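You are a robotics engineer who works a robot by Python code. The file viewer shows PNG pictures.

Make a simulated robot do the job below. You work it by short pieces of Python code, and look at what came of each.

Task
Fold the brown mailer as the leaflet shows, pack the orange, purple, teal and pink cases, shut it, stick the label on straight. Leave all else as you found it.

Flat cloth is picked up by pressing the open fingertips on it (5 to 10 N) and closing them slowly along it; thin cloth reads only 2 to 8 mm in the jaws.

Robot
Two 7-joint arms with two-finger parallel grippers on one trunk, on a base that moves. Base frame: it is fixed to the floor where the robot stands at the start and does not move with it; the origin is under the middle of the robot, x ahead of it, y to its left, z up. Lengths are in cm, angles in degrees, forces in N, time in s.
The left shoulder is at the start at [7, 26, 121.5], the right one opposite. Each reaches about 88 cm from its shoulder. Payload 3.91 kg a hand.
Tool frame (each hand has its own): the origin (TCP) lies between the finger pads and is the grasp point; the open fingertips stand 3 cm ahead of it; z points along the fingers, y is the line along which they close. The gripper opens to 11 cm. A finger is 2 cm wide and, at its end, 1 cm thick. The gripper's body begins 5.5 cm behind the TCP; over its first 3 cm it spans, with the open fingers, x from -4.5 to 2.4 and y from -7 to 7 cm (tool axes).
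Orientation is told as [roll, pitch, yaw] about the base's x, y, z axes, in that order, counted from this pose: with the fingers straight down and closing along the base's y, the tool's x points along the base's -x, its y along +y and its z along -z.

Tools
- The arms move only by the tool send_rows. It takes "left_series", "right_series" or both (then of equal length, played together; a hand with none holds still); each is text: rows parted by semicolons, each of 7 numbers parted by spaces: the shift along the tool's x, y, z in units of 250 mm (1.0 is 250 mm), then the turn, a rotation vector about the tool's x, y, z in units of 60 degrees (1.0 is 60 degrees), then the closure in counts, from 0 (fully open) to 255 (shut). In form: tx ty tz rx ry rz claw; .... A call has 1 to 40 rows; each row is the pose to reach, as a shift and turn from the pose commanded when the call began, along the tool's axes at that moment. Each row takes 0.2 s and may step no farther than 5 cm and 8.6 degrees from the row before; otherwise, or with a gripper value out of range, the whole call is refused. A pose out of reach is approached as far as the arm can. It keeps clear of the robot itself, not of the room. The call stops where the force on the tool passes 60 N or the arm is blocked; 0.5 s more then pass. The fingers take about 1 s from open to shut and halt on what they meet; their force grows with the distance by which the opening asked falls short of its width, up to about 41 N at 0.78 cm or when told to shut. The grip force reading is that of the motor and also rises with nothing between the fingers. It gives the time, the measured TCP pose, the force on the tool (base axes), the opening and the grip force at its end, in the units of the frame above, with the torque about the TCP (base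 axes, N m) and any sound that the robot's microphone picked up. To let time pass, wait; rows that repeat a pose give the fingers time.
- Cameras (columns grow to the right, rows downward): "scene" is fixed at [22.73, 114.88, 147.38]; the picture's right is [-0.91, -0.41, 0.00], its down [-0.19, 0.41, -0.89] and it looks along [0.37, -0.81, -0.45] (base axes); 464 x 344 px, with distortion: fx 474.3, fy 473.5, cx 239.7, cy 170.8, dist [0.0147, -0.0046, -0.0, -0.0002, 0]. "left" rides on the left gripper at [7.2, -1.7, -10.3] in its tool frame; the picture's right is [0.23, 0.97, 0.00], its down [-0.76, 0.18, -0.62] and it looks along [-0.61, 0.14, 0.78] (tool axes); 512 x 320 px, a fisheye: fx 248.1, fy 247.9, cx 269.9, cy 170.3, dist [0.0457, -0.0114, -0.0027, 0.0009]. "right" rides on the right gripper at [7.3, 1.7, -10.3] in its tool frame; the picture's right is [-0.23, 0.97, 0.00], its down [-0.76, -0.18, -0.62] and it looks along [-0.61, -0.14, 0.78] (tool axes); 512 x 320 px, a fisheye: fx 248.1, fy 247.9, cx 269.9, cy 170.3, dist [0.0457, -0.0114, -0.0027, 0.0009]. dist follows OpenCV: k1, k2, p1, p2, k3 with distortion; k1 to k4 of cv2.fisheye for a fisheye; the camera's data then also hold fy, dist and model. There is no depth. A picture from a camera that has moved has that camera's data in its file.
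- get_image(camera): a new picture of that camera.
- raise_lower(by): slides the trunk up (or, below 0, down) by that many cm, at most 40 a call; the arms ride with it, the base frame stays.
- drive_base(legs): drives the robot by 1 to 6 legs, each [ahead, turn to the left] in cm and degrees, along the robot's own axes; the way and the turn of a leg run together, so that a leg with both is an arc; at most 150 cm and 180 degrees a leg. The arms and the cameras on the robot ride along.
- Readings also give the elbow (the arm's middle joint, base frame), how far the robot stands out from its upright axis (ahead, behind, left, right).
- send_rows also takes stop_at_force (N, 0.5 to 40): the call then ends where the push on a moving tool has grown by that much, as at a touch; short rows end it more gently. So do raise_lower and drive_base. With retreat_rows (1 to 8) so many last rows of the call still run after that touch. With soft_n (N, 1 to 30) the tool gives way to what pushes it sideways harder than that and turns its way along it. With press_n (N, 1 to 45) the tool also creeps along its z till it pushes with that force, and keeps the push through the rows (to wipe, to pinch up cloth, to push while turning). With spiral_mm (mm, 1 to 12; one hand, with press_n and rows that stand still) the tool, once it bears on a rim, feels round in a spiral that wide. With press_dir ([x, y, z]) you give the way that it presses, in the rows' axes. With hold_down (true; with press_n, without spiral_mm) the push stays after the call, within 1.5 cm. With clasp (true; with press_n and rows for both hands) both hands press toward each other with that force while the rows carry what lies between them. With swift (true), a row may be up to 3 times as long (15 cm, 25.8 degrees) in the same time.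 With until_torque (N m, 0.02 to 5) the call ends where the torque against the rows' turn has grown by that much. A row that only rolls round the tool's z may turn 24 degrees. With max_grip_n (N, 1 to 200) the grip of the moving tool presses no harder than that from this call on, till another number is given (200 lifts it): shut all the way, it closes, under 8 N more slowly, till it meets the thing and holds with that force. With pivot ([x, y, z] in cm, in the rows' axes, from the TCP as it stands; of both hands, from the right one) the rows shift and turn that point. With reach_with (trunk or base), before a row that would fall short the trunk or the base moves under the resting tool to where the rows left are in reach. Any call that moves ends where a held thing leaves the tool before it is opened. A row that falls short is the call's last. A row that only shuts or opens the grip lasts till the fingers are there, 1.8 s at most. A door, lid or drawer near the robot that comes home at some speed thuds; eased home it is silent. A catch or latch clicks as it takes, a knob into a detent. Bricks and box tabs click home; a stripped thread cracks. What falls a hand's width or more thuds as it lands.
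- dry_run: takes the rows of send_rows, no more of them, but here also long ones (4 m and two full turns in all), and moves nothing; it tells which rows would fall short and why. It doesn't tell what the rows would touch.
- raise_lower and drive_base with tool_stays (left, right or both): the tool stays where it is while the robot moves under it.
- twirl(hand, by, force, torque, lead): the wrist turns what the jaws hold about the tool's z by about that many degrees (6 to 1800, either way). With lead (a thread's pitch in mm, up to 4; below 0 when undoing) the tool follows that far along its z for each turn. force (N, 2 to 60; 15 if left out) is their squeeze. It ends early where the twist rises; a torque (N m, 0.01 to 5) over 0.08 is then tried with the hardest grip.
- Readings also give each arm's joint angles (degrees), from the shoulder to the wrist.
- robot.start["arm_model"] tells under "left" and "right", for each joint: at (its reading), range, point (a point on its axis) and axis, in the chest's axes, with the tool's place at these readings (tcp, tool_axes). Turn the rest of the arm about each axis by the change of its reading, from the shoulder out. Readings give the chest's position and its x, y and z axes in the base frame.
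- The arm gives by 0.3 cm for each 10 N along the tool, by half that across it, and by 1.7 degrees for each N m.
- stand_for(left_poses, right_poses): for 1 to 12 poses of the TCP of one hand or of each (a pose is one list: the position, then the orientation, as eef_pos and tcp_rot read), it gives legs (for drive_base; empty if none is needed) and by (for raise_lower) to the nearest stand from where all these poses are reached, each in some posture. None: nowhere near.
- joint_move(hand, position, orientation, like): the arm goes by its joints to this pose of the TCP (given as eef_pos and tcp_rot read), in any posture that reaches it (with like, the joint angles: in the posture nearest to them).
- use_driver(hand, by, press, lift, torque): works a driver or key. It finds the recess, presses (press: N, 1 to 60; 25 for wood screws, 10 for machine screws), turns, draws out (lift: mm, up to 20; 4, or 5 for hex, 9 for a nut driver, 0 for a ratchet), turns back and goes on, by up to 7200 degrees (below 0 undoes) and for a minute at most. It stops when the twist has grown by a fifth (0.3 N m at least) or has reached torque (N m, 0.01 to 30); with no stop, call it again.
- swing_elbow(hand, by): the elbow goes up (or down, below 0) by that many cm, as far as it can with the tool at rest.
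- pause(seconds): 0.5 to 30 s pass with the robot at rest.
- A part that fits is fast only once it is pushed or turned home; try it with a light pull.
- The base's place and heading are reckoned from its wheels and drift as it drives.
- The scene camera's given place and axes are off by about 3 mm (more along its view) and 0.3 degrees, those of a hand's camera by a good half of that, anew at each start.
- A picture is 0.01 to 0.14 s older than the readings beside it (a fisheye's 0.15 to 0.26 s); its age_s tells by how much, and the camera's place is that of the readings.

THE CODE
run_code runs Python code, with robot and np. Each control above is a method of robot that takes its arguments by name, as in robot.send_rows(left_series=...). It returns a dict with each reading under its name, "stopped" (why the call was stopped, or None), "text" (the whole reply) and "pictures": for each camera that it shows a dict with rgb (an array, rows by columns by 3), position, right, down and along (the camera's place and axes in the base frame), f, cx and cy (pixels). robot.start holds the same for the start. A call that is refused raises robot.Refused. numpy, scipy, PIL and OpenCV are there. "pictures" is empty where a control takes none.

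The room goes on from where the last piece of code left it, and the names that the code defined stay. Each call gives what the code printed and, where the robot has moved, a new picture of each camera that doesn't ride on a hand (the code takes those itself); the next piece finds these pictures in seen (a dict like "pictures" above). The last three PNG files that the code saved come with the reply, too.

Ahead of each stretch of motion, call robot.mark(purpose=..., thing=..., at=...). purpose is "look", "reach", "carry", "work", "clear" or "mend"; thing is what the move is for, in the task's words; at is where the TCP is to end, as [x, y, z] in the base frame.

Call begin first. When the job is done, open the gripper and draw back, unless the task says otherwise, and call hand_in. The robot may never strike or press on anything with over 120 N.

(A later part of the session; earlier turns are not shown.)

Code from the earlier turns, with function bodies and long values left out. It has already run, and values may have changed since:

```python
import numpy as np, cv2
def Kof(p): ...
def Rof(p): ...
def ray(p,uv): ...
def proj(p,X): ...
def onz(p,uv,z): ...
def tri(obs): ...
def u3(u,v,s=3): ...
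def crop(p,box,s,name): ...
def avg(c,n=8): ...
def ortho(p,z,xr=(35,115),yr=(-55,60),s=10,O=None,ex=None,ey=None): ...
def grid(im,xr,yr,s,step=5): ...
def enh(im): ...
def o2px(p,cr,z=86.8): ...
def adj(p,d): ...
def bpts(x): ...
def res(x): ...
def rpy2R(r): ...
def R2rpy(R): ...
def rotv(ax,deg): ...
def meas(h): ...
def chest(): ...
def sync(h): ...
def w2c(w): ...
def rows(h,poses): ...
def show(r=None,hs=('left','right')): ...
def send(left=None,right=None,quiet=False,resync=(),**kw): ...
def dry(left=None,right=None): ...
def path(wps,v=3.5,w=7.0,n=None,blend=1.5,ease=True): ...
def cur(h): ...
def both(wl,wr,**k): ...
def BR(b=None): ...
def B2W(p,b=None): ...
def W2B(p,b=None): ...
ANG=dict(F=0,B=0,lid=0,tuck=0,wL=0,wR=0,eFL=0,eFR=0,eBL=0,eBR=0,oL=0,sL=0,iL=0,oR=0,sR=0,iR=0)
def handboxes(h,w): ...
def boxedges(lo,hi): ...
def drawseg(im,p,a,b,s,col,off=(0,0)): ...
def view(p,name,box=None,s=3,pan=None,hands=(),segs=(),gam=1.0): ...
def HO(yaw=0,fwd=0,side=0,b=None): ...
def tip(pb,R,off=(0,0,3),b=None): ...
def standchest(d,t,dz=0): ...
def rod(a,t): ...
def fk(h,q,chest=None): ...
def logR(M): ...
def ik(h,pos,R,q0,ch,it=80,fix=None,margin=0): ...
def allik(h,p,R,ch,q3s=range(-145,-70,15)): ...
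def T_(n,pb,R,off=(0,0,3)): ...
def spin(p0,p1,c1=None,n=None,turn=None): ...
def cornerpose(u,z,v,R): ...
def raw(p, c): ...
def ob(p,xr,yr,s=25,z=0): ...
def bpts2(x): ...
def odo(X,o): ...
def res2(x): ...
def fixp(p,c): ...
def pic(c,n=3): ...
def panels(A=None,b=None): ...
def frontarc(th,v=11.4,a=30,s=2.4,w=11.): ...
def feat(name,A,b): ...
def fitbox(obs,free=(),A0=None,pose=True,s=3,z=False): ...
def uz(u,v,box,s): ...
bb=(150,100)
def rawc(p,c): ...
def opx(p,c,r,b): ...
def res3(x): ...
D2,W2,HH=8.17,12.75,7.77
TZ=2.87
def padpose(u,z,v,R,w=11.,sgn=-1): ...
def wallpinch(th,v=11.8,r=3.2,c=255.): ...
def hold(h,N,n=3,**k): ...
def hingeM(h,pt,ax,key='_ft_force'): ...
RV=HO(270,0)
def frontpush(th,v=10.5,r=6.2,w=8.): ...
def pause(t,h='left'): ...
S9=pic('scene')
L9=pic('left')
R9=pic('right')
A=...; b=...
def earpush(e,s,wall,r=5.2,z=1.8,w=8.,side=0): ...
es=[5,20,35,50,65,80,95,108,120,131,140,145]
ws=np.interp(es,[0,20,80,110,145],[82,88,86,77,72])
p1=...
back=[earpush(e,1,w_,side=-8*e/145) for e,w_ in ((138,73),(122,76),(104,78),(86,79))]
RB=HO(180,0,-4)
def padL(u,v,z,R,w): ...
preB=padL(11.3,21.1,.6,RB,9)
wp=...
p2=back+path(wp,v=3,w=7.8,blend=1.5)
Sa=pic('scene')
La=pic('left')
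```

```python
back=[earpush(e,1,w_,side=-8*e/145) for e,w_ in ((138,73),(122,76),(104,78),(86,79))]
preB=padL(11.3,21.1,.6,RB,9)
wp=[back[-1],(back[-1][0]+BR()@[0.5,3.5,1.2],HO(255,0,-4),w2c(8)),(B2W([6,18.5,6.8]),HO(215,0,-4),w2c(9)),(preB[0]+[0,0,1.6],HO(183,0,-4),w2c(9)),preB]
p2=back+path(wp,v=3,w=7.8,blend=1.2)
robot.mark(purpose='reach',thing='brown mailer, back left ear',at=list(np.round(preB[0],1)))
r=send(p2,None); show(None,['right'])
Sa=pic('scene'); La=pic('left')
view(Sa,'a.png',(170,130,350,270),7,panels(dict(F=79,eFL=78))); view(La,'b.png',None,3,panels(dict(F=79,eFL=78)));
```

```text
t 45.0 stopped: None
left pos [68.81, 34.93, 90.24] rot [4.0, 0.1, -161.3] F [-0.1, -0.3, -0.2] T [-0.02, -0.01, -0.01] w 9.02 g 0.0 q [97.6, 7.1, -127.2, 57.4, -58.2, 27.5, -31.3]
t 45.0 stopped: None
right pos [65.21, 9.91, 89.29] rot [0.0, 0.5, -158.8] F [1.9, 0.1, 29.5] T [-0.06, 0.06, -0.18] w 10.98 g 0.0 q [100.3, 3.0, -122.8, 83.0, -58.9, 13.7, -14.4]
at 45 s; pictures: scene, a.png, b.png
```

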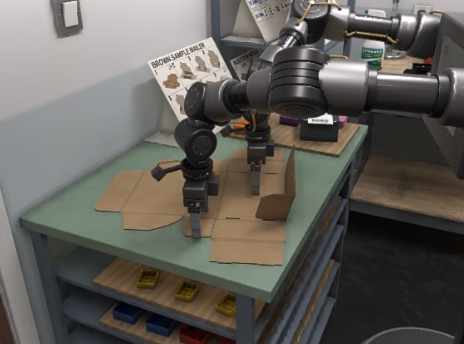

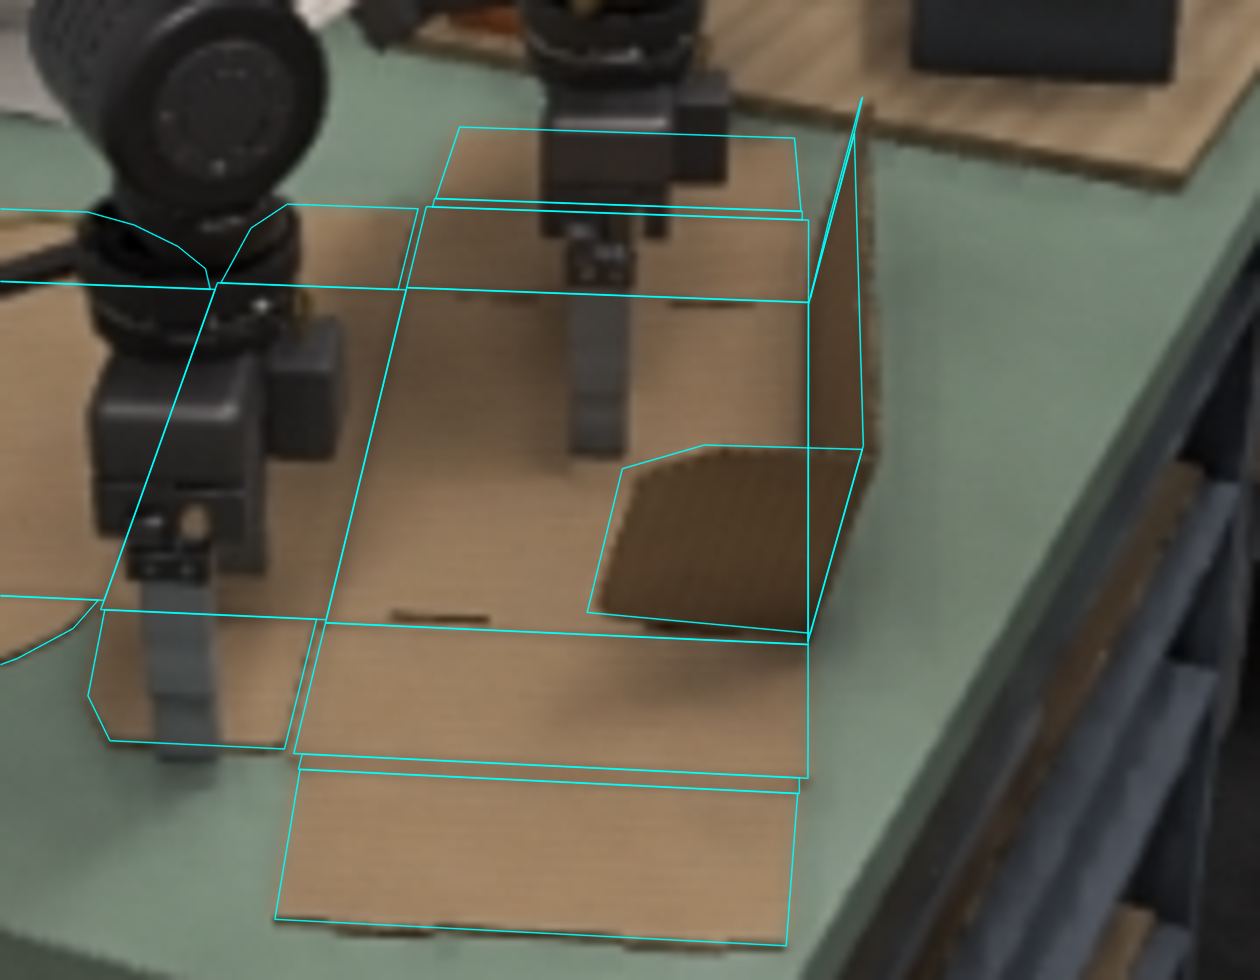

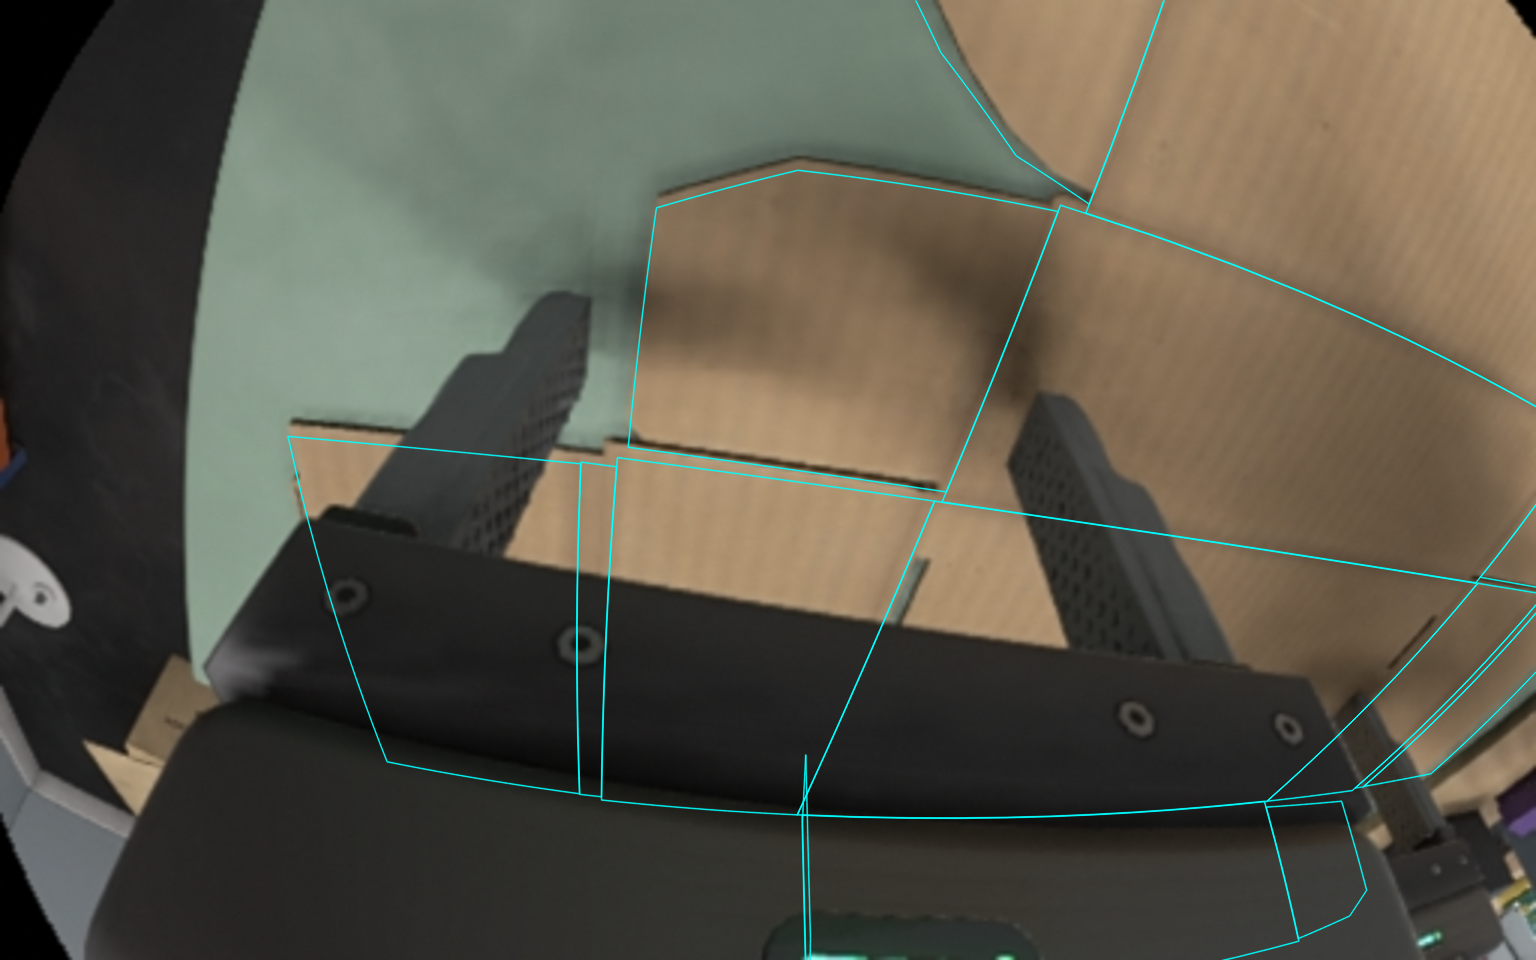

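```python
ANG.update(F=76,eFL=76)
robot.mark(purpose='work',thing='brown mailer, back left ear',at=list(np.round(padL(11.3,18.6,4,RB,9)[0],1)))
zs=[.3,.1,-.05,-.17,-.27,-.36,-.45,-.54,-.63]
r=send([padL(11.3,v,z,RB,9) for z,v in zip(zs,np.linspace(21,20.7,9))],None,stop_at_force=2)
P_,RR=meas('left'); print('pad edge',W2B(P_+RR@[0,-4.62,TZ])); print(r['text'][:200])
```

```text
t 46.7 stopped: stopped in row 6 (left hand): the force on the tool changed by as much as was asked; the commanded pose now lies on the row's line, as far along as the tool got
left pos [68.72, 34.65, 89.49] rot [4.1, 0.0, -161.2] F [-0.1, -0.6, 0.1] T [0.01, 0.0, -0.01] w 9.02 g 0.3 q [96.6, 6.7, -127.3, 56.7, -57.8, 27.1, -31.2]
pad edge [11.24 20.94 -0.14]
t: 46.7
left_eef_pos: [68.72, 34.65, 89.49]
left_tcp_rot: [4.1, 0.0, -161.2]
left_ft_force: [-0.1, -0.6, 0.1]
left_torque: [0.01, 0.0, -0.01]
left_gripper_width: 9.02
left_gripper_force: 0.3
left_join
at 47 s; pictures: scene
```

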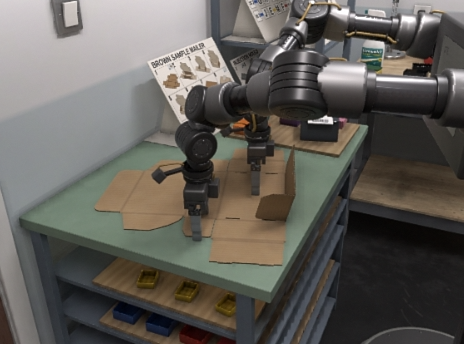

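```python
def backear(th,s=1,bias=.35,eng=.12,w=9.,u=11.3,r=6.2,side=4):
    t=np.radians(th); Lg=7.74
    if th<=90: v=12.55+(Lg-bias)*np.cos(t)+.15*np.sin(t); z=-.15+(Lg-bias*.0)*np.sin(t)-eng
    else: v=12.55+r*np.cos(t)+.15*np.sin(t); z=-.15+r*np.sin(t)-.15*np.cos(t)
    R=HO(180,0,-s*side)
    return (tip((u,s*v,z),R,(0,-s*(w/2+.12),TZ)),R,w2c(w))
p1=[padL(11.3,v,-.24,RB,9) for v in (20.6,20.3,20.1,19.93)]+[backear(t) for t in (2,6,11,17,23,29,35)]
r=send(p1,None); show(None,['right'])
Sa=pic('scene'); La=pic('left')
view(Sa,'a.png',(170,130,350,270),7,panels(dict(eBL=35))); view(La,'b.png',None,3,panels(dict(eBL=35)));
```

```text
t 49.3 stopped: None
left pos [69.54, 32.34, 93.81] rot [3.9, 0.2, -161.1] F [0.2, -0.5, -0.6] T [-0.02, -0.01, -0.01] w 9.02 g 0.0 q [100.7, 4.4, -125.9, 56.7, -61.4, 29.6, -30.0]
t 49.3 stopped: None
right pos [65.21, 9.91, 89.29] rot [0.0, 0.5, -158.8] F [1.9, -0.8, 30.5] T [-0.11, 0.04, -0.21] w 10.98 g 0.2 q [100.3, 3.0, -122.9, 82.9, -58.9, 13.7, -14.5]
at 49 s; pictures: scene, a.png, b.png
```

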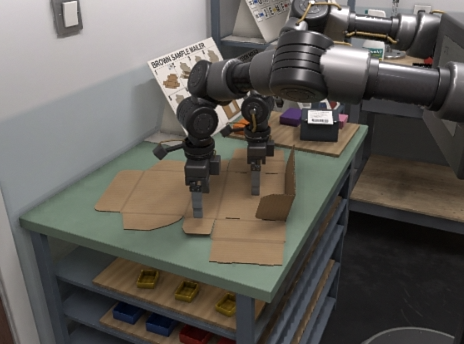

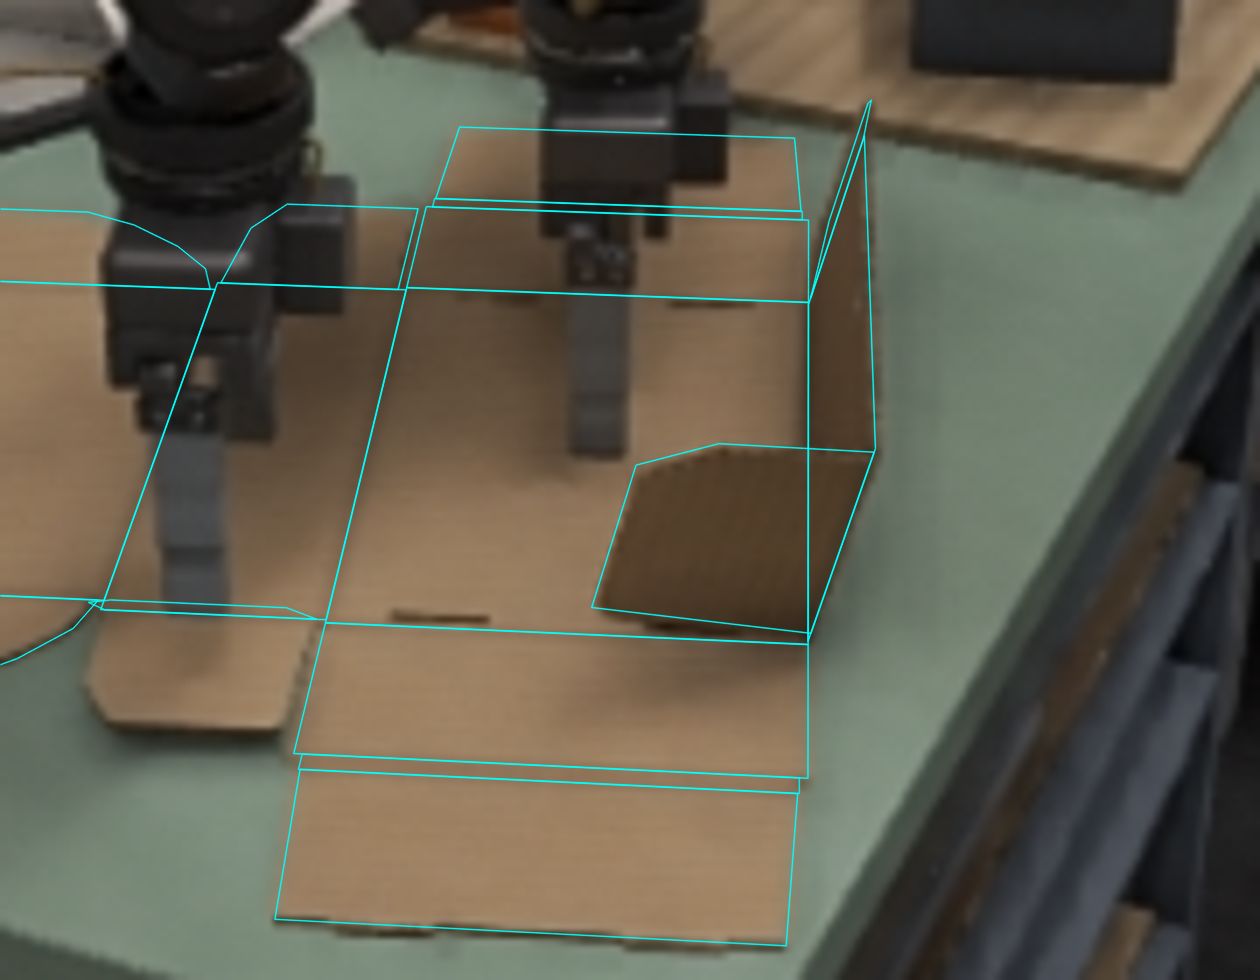

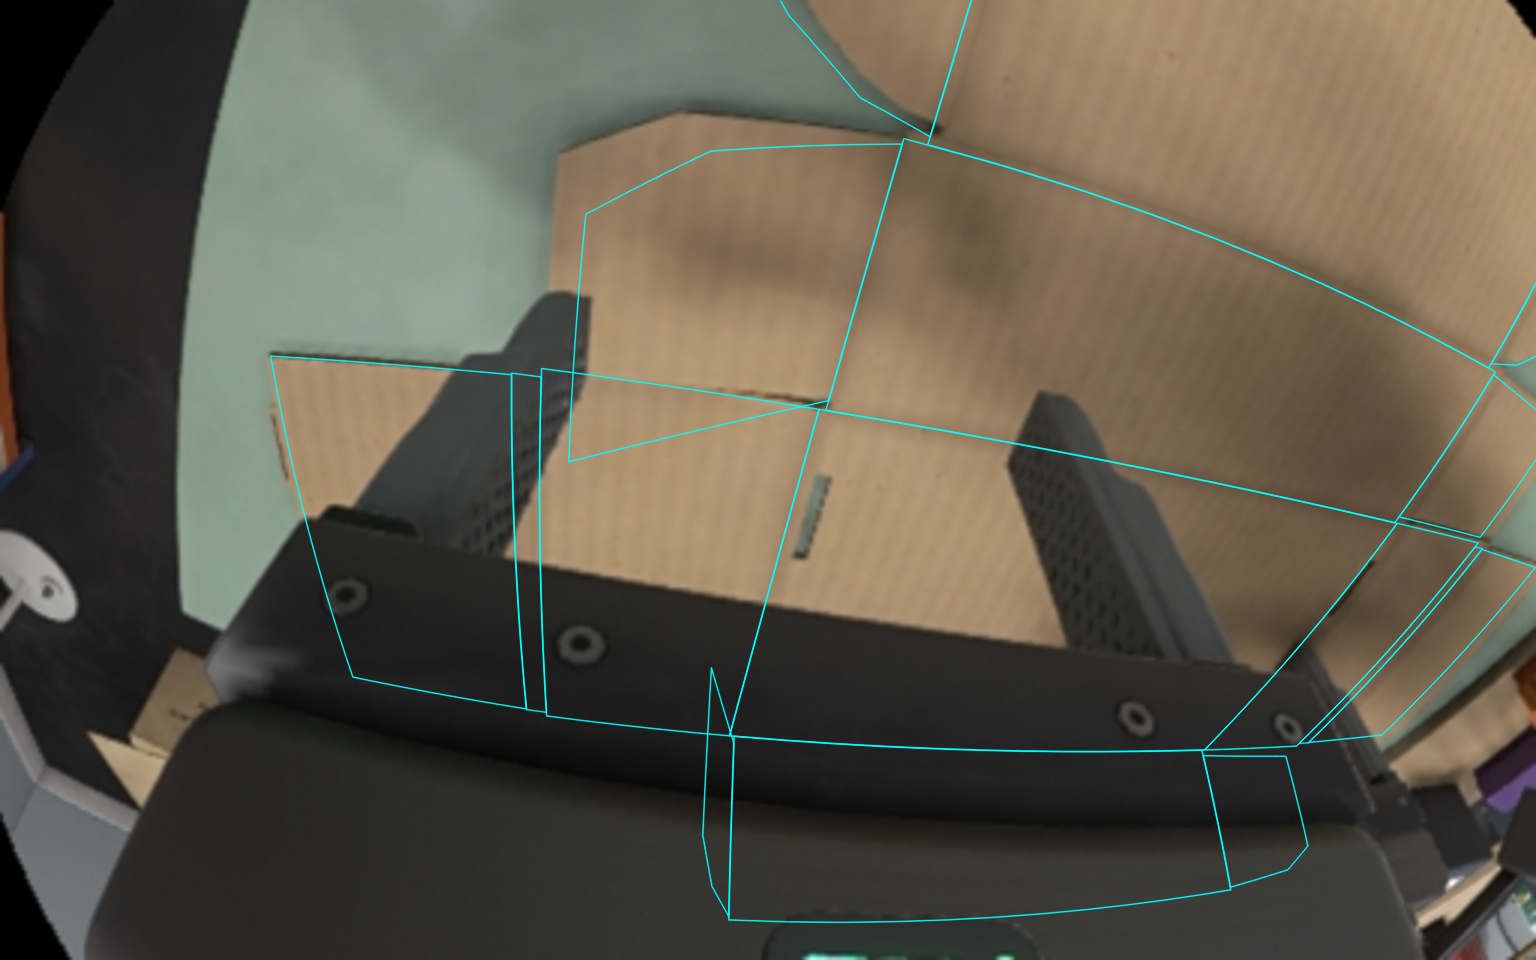

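```python
P_,RR=meas('left'); print('pad edge',W2B(P_+RR@[0,-4.62,TZ]),'planned',W2B(p1[-1][0]+RB@[0,-4.62,TZ]))
b,A=fitbox([(La,'eBL:2',u3(560,154)),(La,'eBL:3',u3(682,114))],['eBL'],dict(eBL=5),pose=False)
pa=path([cur('left'),padL(11.3,21.2,2.2,RB,9),padL(11.3,20.9,-.12,RB,9)],v=1.8,blend=.5,ease=False)+[padL(11.3,20.3,-.15,RB,9),padL(11.3,19.8,-.15,RB,9)]
ths=[8,14,21,29,38,48,58,69,80,90]; eng=np.interp(ths,[0,40,90],[.7,.7,1.54]); bia=np.interp(ths,[0,40,70],[.55,.5,0])
pb=[backear(t,1,b_,e_) for t,e_,b_ in zip(ths,eng,bia)]
ths2=[101,112,123,133,142,150,155,157]; ws=np.interp(ths2,[90,135],[9,3])
pc=[backear(t,1,w=w_) for t,w_ in zip(ths2,ws)]
for p,R,c in pa+pb+pc: w=11*(1-c/255); print(W2B(p+R@[0,-w/2-.12,TZ]),end='')
dry(pa+pb+pc);
```

```text
pad edge [11.27 18.5   4.19] planned [11.3  18.69  4.17]
shift [0. 0. 0.] dyaw 0.0 {'eBL': np.float64(1.2)} res [ 1.  -0.2 -2.   1.3]
[11.3  19.78  3.32][11.3  20.81  2.44][11.3  21.07  1.25][11.3  20.9  -0.12][11.3  20.3  -0.15][11.3  19.8  -0.15][11.3  19.7   0.23][11.3  19.58  1.02][11.3  19.34  1.92][11.3  18.94  2.9 ][11.3  18.35  3.92][11.3  17.6   4.77][11.3  16.67  5.41][11.3  15.46  5.89][11.3  14.04  6.1 ][11.3  12.7   6.05][11.3  11.51  5.96][11.3  10.37  5.65][11.3   9.3   5.13][11.3   8.43  4.49][11.3   7.76  3.79][11.3   7.26  3.08][11.3   6.99  2.61][11.3   6.9   2.41]every row is in reach
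at 49 s; pictures: scene
```

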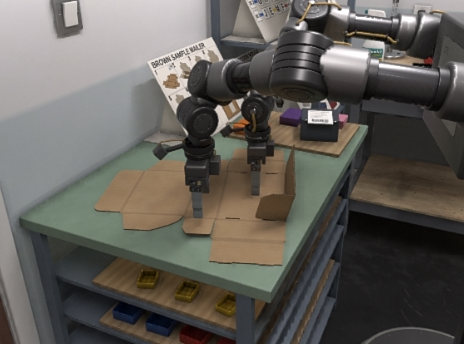

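```python
robot.mark(purpose='mend',thing='brown mailer, back left ear',at=list(np.round(pb[6][0],1)))
r=send(pa+pb[:7],None); show(None,['right'])
Sa=pic('scene'); La=pic('left')
view(Sa,'a.png',(170,130,350,270),7,panels(dict(eBL=58))); view(La,'b.png',None,3,panels(dict(eBL=58)));
```

```text
t 52.5 stopped: None
left pos [70.25, 30.54, 95.05] rot [3.9, 0.1, -161.0] F [-1.0, -0.1, 0.5] T [0.05, 0.03, 0.0] w 9.04 g 0.2 q [101.2, 1.4, -125.4, 53.9, -63.1, 31.3, -30.0]
t 52.5 stopped: None
right pos [65.21, 9.9, 89.29] rot [0.0, 0.5, -158.9] F [2.5, -0.9, 29.4] T [-0.07, 0.03, -0.2] w 10.98 g 0.2 q [100.3, 3.0, -122.9, 82.9, -58.9, 13.7, -14.4]
at 53 s; pictures: scene, a.png, b.png
```

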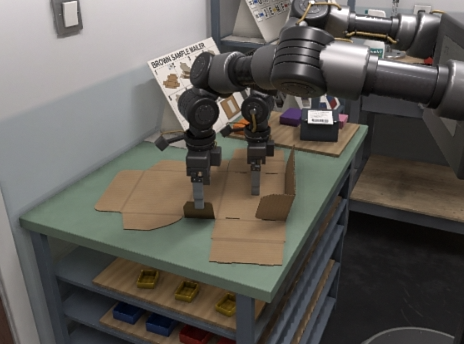

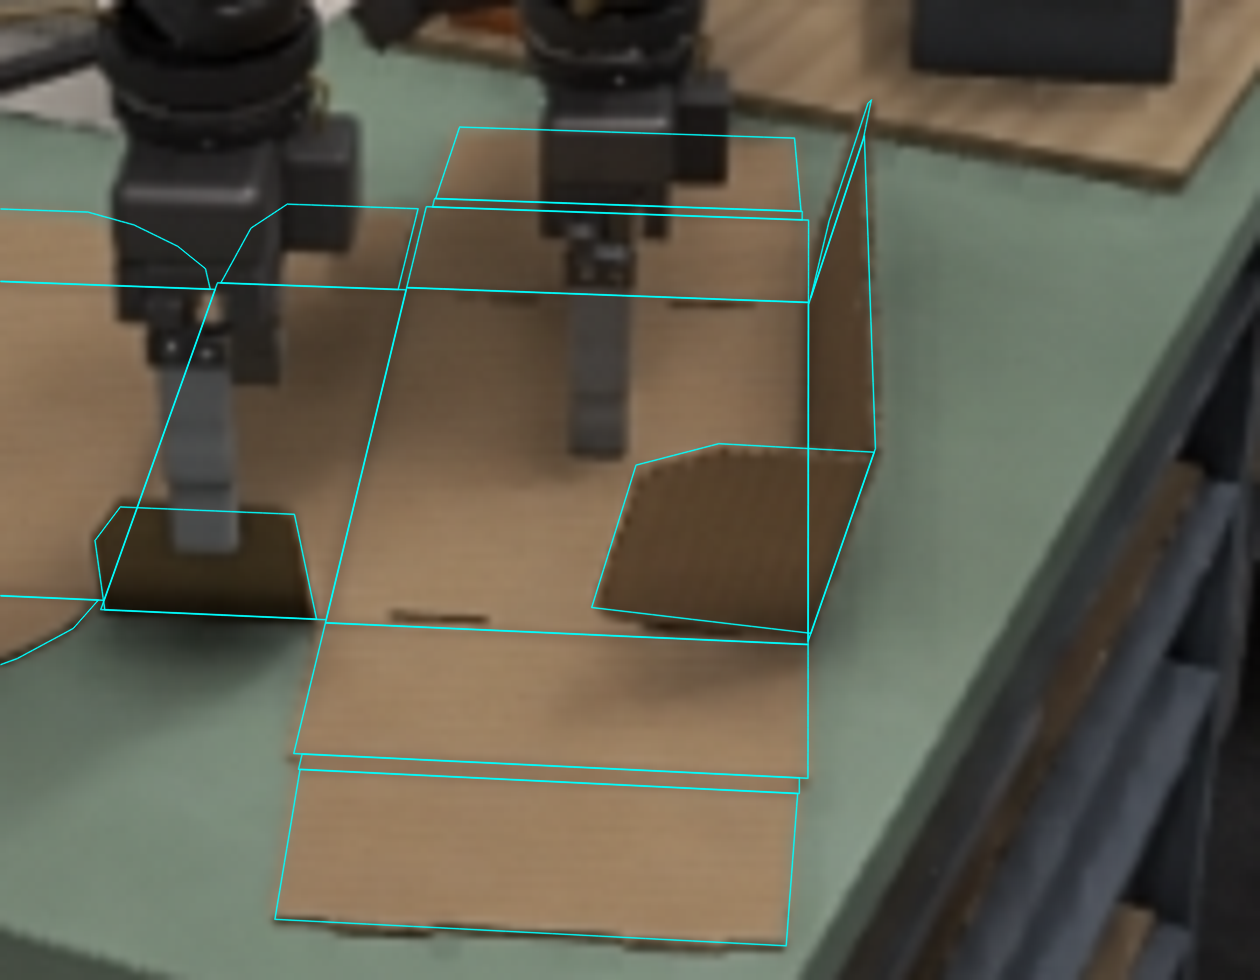

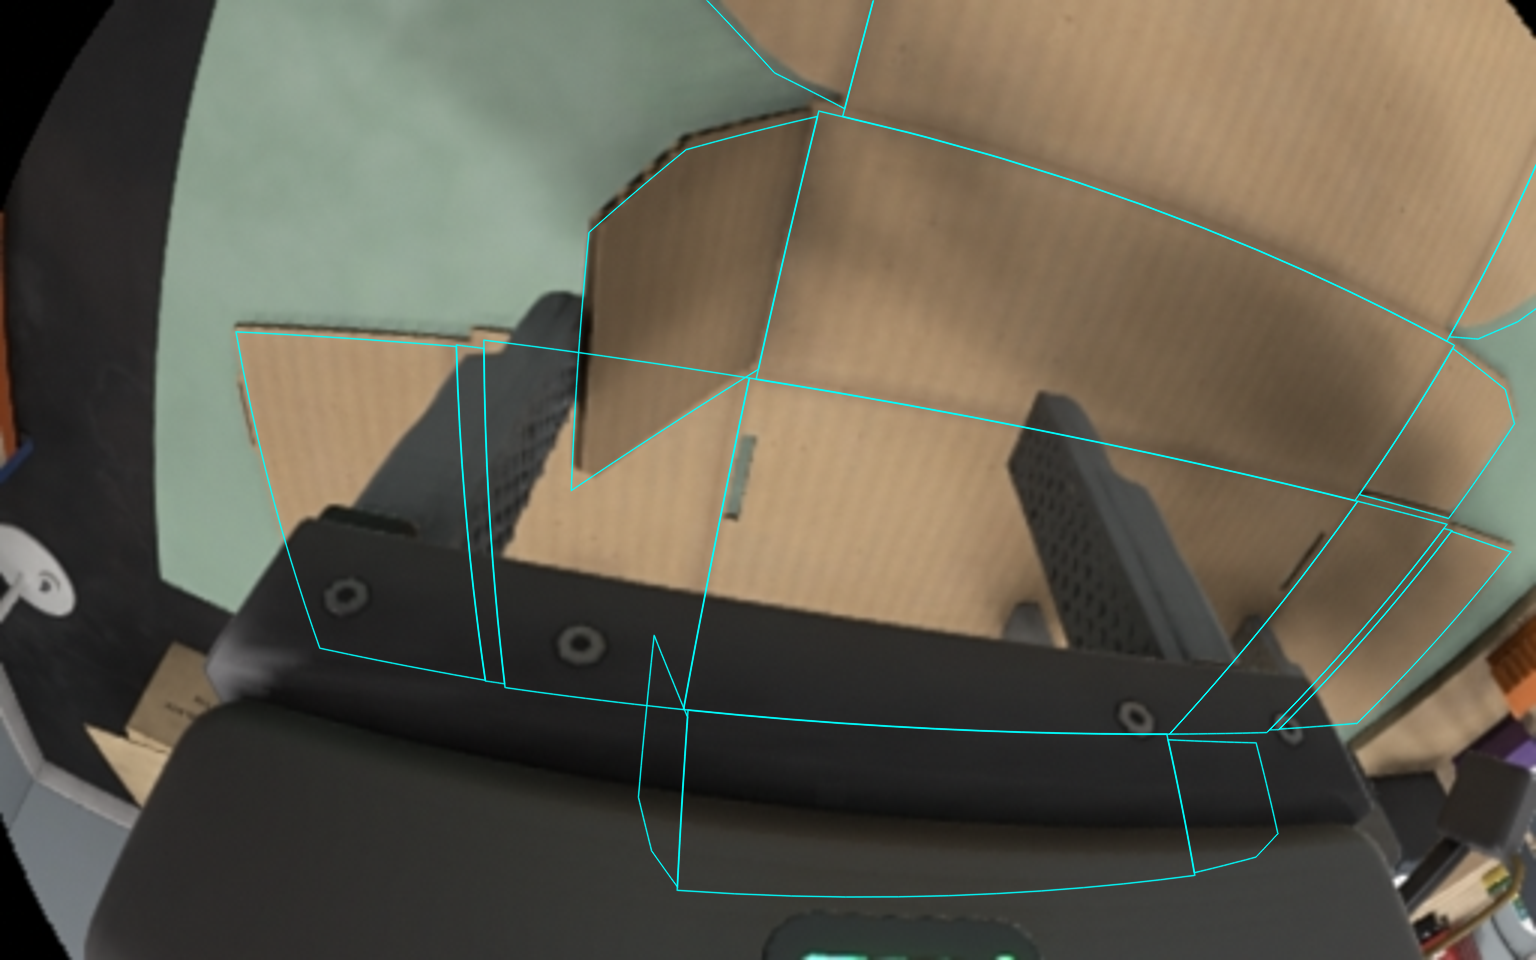

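```python
ths2=[101,112,123,133,143,151,157,160.5]; ws=np.interp(ths2,[90,135],[8,3])
pc=[backear(t,1,w=w_) for t,w_ in zip(ths2,ws)]
pd=[backear(t,1,w=w_,r=r_) for t,w_,r_ in zip([157,146,132,118,104,92],[3,3,3.5,4.5,5.5,6.5],[6.2,6.2,6.3,6.5,6.8,7.0])]+[padL(11.0,13.8,7.3,RB,7),padL(10.6,14.2,8.6,RB,7.5)]
robot.mark(purpose='work',thing='brown mailer, back left ear',at=list(np.round(pc[-1][0],1)))
r=send(pb[7:]+pc+pd,None); show(None,['right'])
Sa=pic('scene'); La=pic('left')
view(Sa,'a.png',(170,130,350,270),7,panels(dict(eBL=88))); view(La,'b.png',None,3,panels(dict(eBL=88)));
```

```text
t 56.8 stopped: None
left pos [70.1, 29.07, 98.11] rot [4.1, 0.2, -161.0] F [-1.0, -0.7, 0.1] T [0.01, 0.0, -0.01] w 7.52 g 0.2 q [104.0, 0.7, -123.1, 55.5, -65.8, 31.7, -28.8]
t 56.8 stopped: None
right pos [65.21, 9.91, 89.29] rot [0.0, 0.5, -158.9] F [1.1, -1.0, 31.1] T [0.02, 0.1, -0.26] w 10.98 g 0.0 q [100.3, 3.0, -122.9, 82.9, -58.9, 13.7, -14.4]
at 57 s; pictures: scene, a.png, b.png
```

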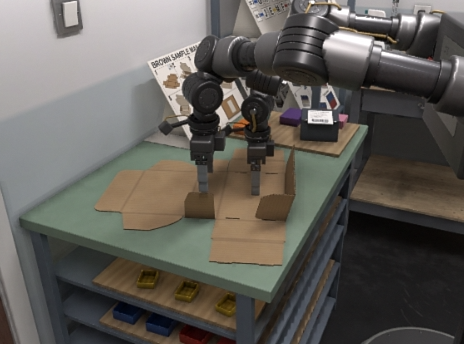

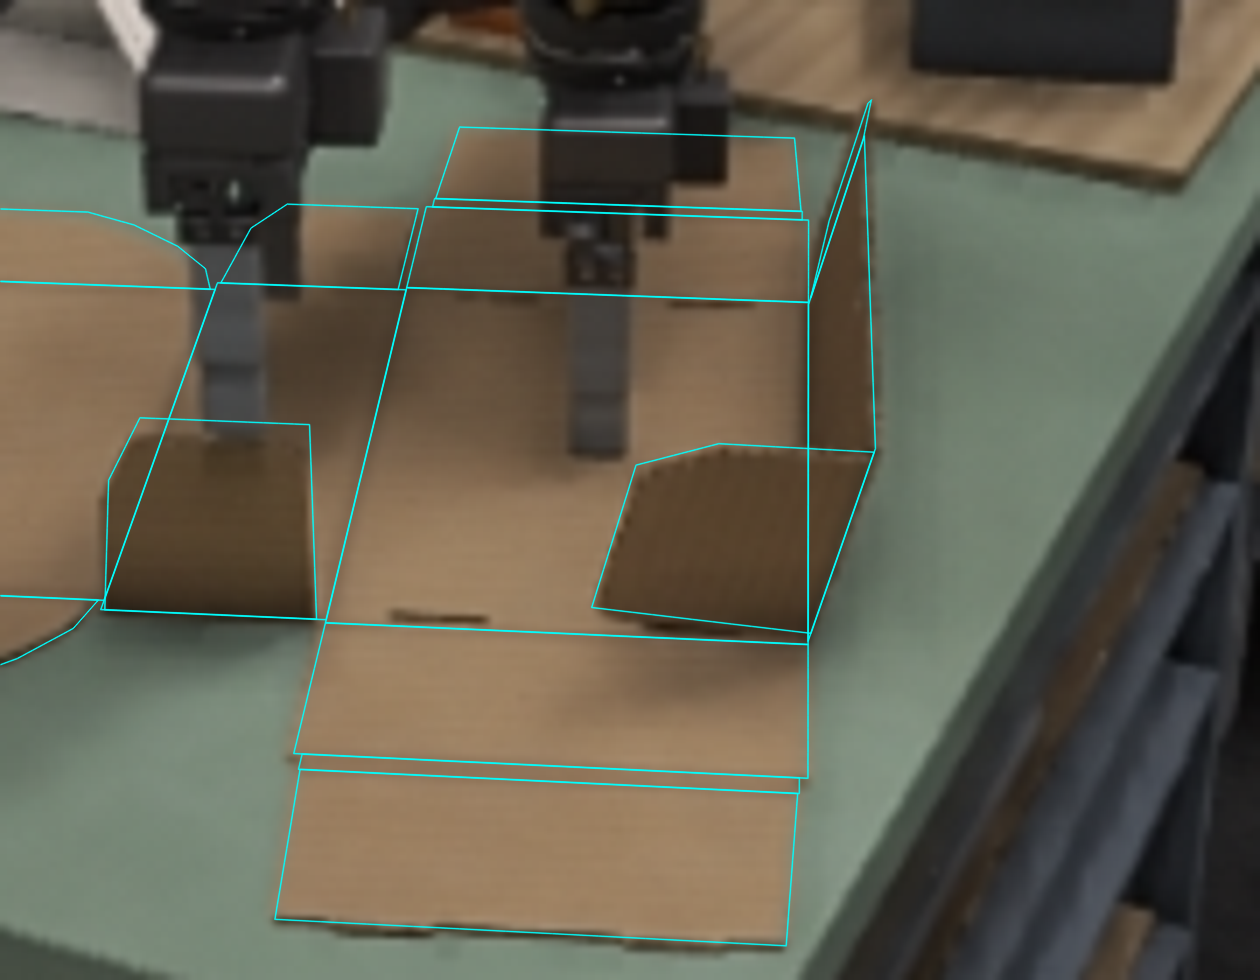

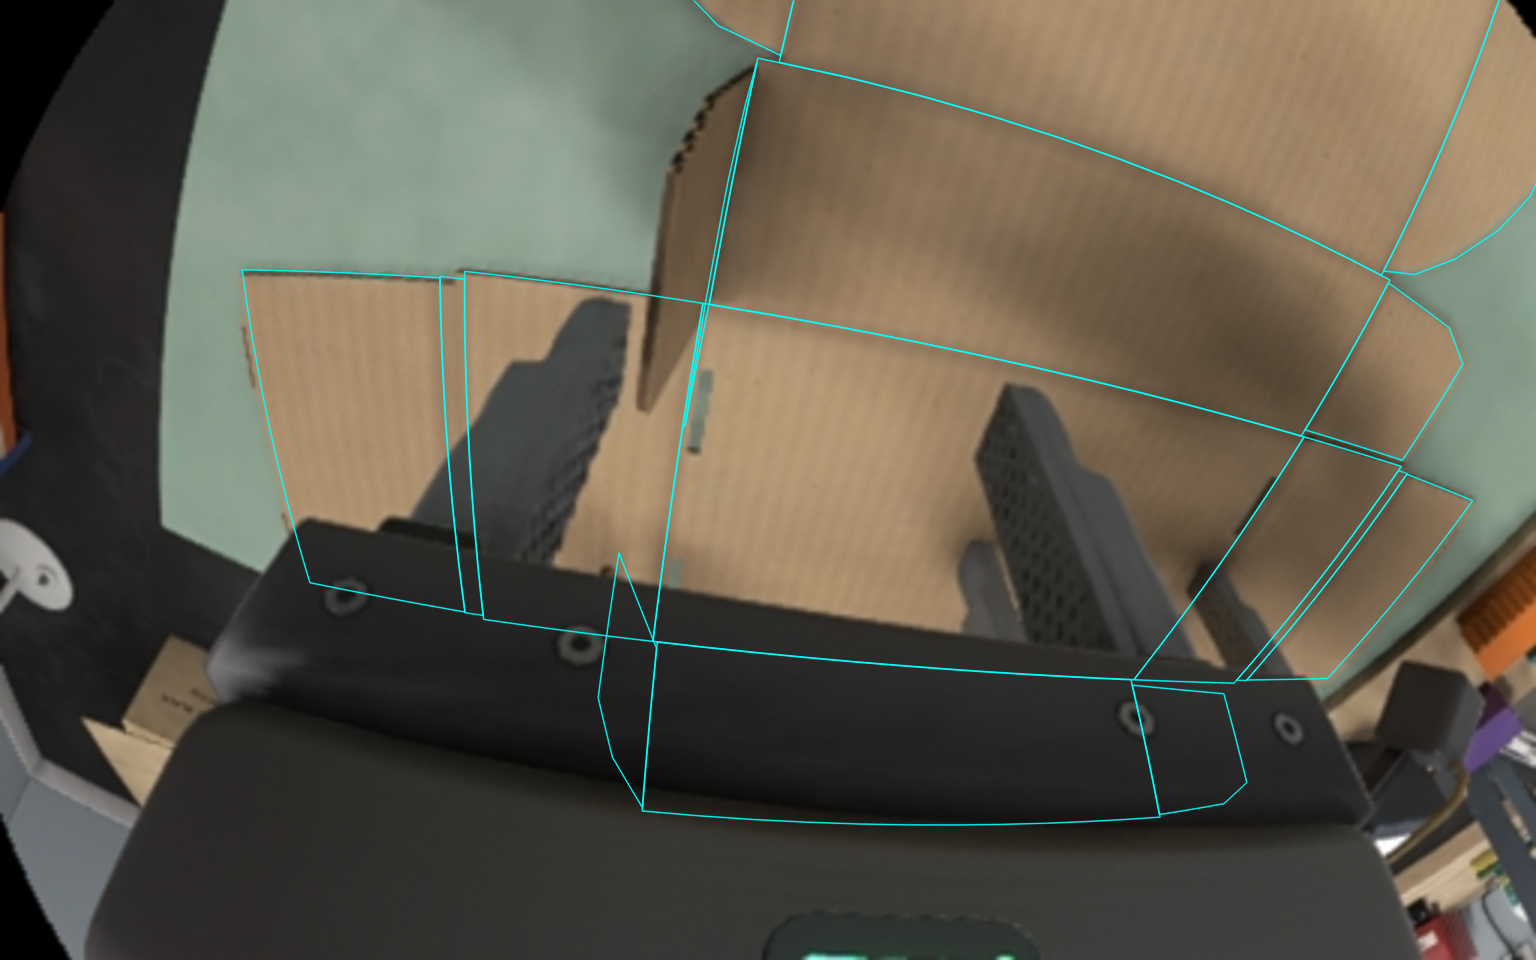

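```python
bb2=(170,130)
fitbox([(La,'eBL:1',u3(645,410)),(La,'eBL:2',u3(675,170)),(La,'eBL:3',u3(709,100))],['eBL'],dict(eBL=80),pose=False)
fitbox([(Sa,'eBL:1',uz(309,441,bb2,7)),(Sa,'eBL:2',uz(134,436,bb2,7))],['eBL'],dict(eBL=80),pose=False)
fitbox([(Sa,'eFL:1',uz(598,612,bb2,7)),(Sa,'eFL:2',uz(640,472,bb2,7)),(Sa,'eFL:3',uz(722,452,bb2,7)),(Sa,'F:2',uz(877,455,bb2,7))],['eFL','F'],pose=False)
view(Sa,'a.png',(245,180,305,230),18,None,gam=.7);
```

```text
shift [0. 0. 0.] dyaw 0.0 {'eBL': np.float64(80.4)} res [-1.5  2.3 -0.1  0.7  1.4 -0.9]
shift [0. 0. 0.] dyaw 0.0 {'eBL': np.float64(80.6)} res [-0.6  0.1  0.  -0.2]
shift [0. 0. 0.] dyaw 0.0 {'eFL': np.float64(72.2), 'F': np.float64(75.4)} res [-0.4  0.3  0.2  0.   0.2 -0.5  0.  -0.9]
at 57 s; pictures: a.png
```

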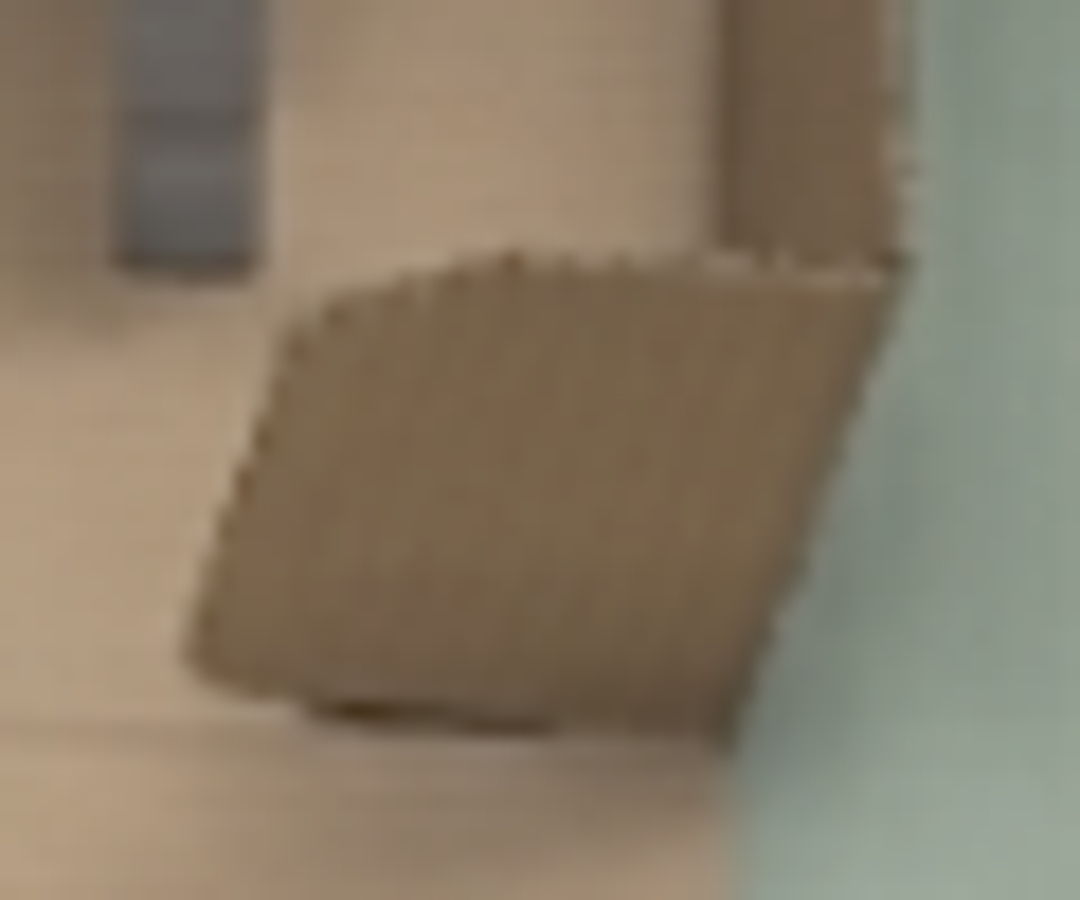

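```python
ANG.update(F=75.5,eFL=72,eBL=80.5)
wp=[cur('left'),padL(5.5,23.5,9.6,RB,9),padL(0.3,29.6,3.5,RB,9),padL(0,29.65,-.1,RB,9)]
p1=path(wp,v=3,blend=1.2)
LF=16.25
def flapedge(th,s=1,bias=.4,eng=.12,w=9.,u=0,side=4,Lg=LF):
    t=np.radians(th); v=W2+(Lg-bias)*np.cos(t)+.15*np.sin(t); z=-.15+Lg*np.sin(t)-eng
    R=HO(180,0,-s*side)
    return (tip((u,s*v,z),R,(0,-s*(w/2+.12),TZ)),R,w2c(w))
robot.mark(purpose='reach',thing='brown mailer, left side wall',at=list(np.round(p1[-1][0],1)))
r=send(p1,None)
P_,RR=meas('left'); print('pad edge',W2B(P_+RR@[0,-4.62,TZ]))
La=pic('left'); view(La,'b.png',None,3,panels());
```

```text
t 59.1 stopped: None
left pos [55.3, 39.15, 89.45] rot [3.9, 0.1, -161.0] F [-0.8, -0.2, 1.8] T [0.12, 0.03, 0.03] w 8.97 g 0.0 q [100.4, 29.9, -121.0, 97.0, -59.8, 7.3, -20.3]
pad edge [ 0.   29.57 -0.17]
at 59 s; pictures: scene, b.png
```

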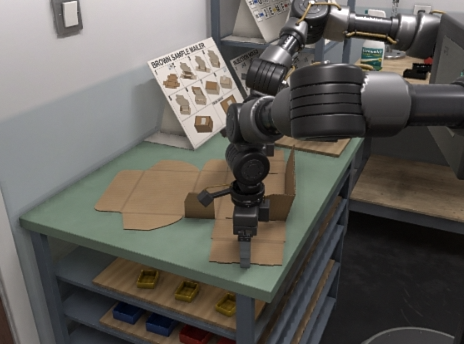

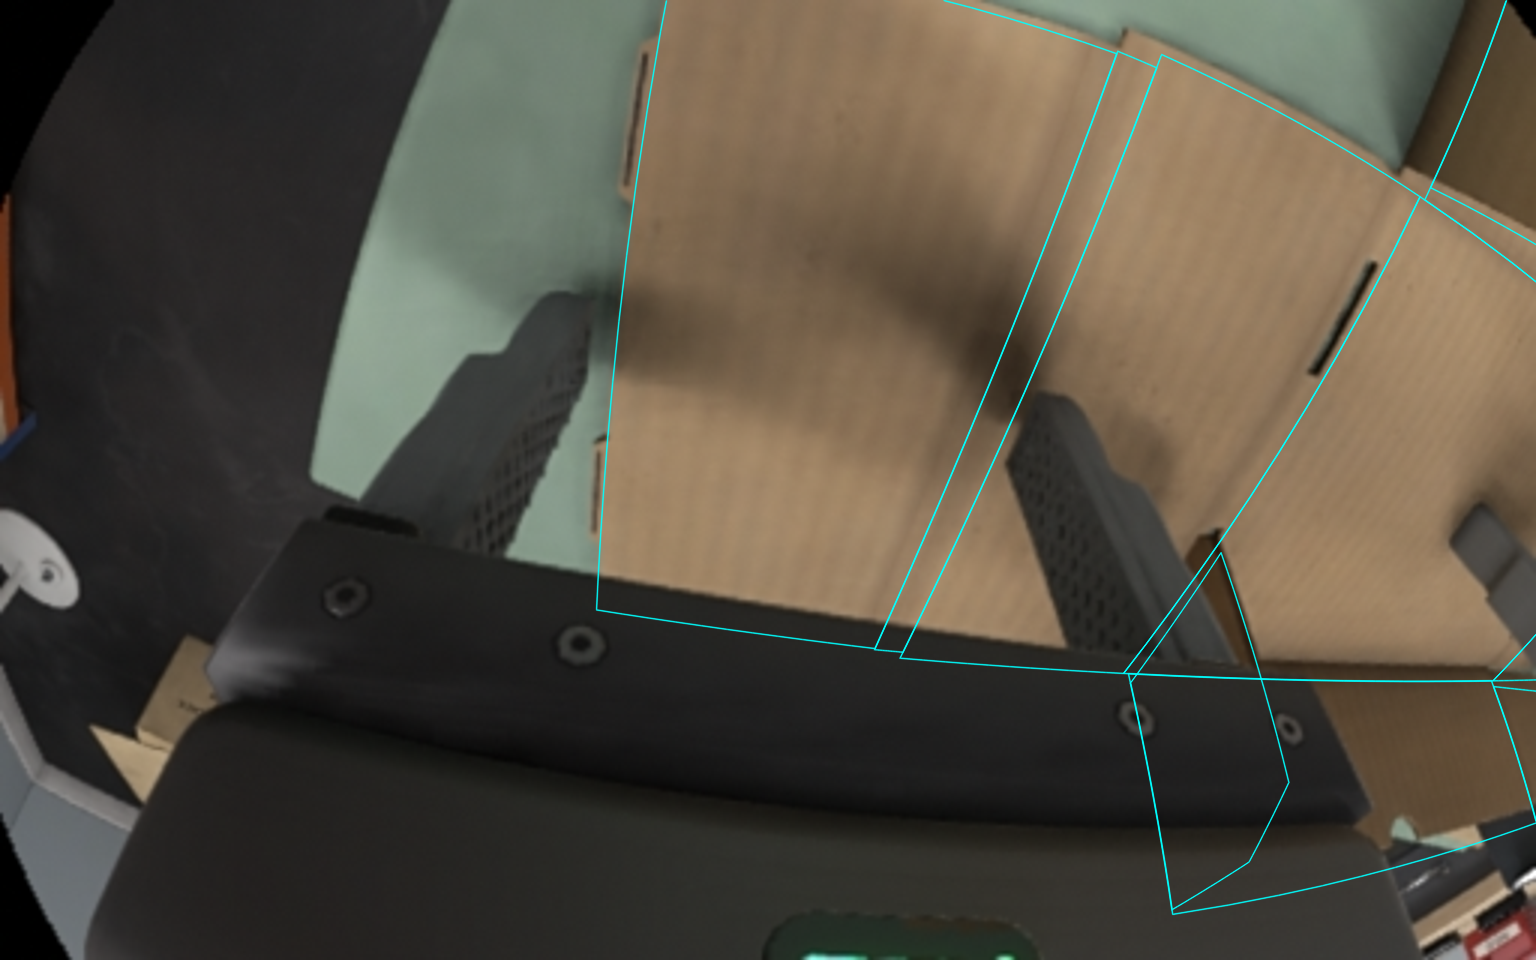

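```python
p1=[padL(0,v,-.12,RB,9) for v in (29.2,28.85,28.62)]+[flapedge(t,1,.42,0) for t in (1.2,3.5,6.5,9.5)]
robot.mark(purpose='work',thing='brown mailer, left side wall',at=list(np.round(p1[-1][0],1)))
r=send(p1,None); show(None,['right'])
Sa=pic('scene'); La=pic('left')
view(Sa,'a.png',(170,150,350,290),7,panels(dict(oL=9.5))); view(La,'b.png',None,3,panels(dict(oL=9.5)));
```

```text
t 60.9 stopped: None
left pos [55.56, 38.34, 91.87] rot [3.3, 0.0, -160.8] F [-3.3, 4.2, 0.5] T [0.18, 0.1, 0.01] w 9.08 g 2.6 q [103.3, 28.6, -120.7, 97.8, -61.3, 9.5, -18.1]
t 60.9 stopped: None
right pos [65.21, 9.9, 89.29] rot [0.0, 0.5, -158.8] F [1.5, -1.0, 29.9] T [-0.1, 0.08, -0.18] w 10.98 g 0.1 q [100.2, 3.1, -122.9, 82.9, -58.8, 13.6, -14.5]
at 61 s; pictures: scene, a.png, b.png
```

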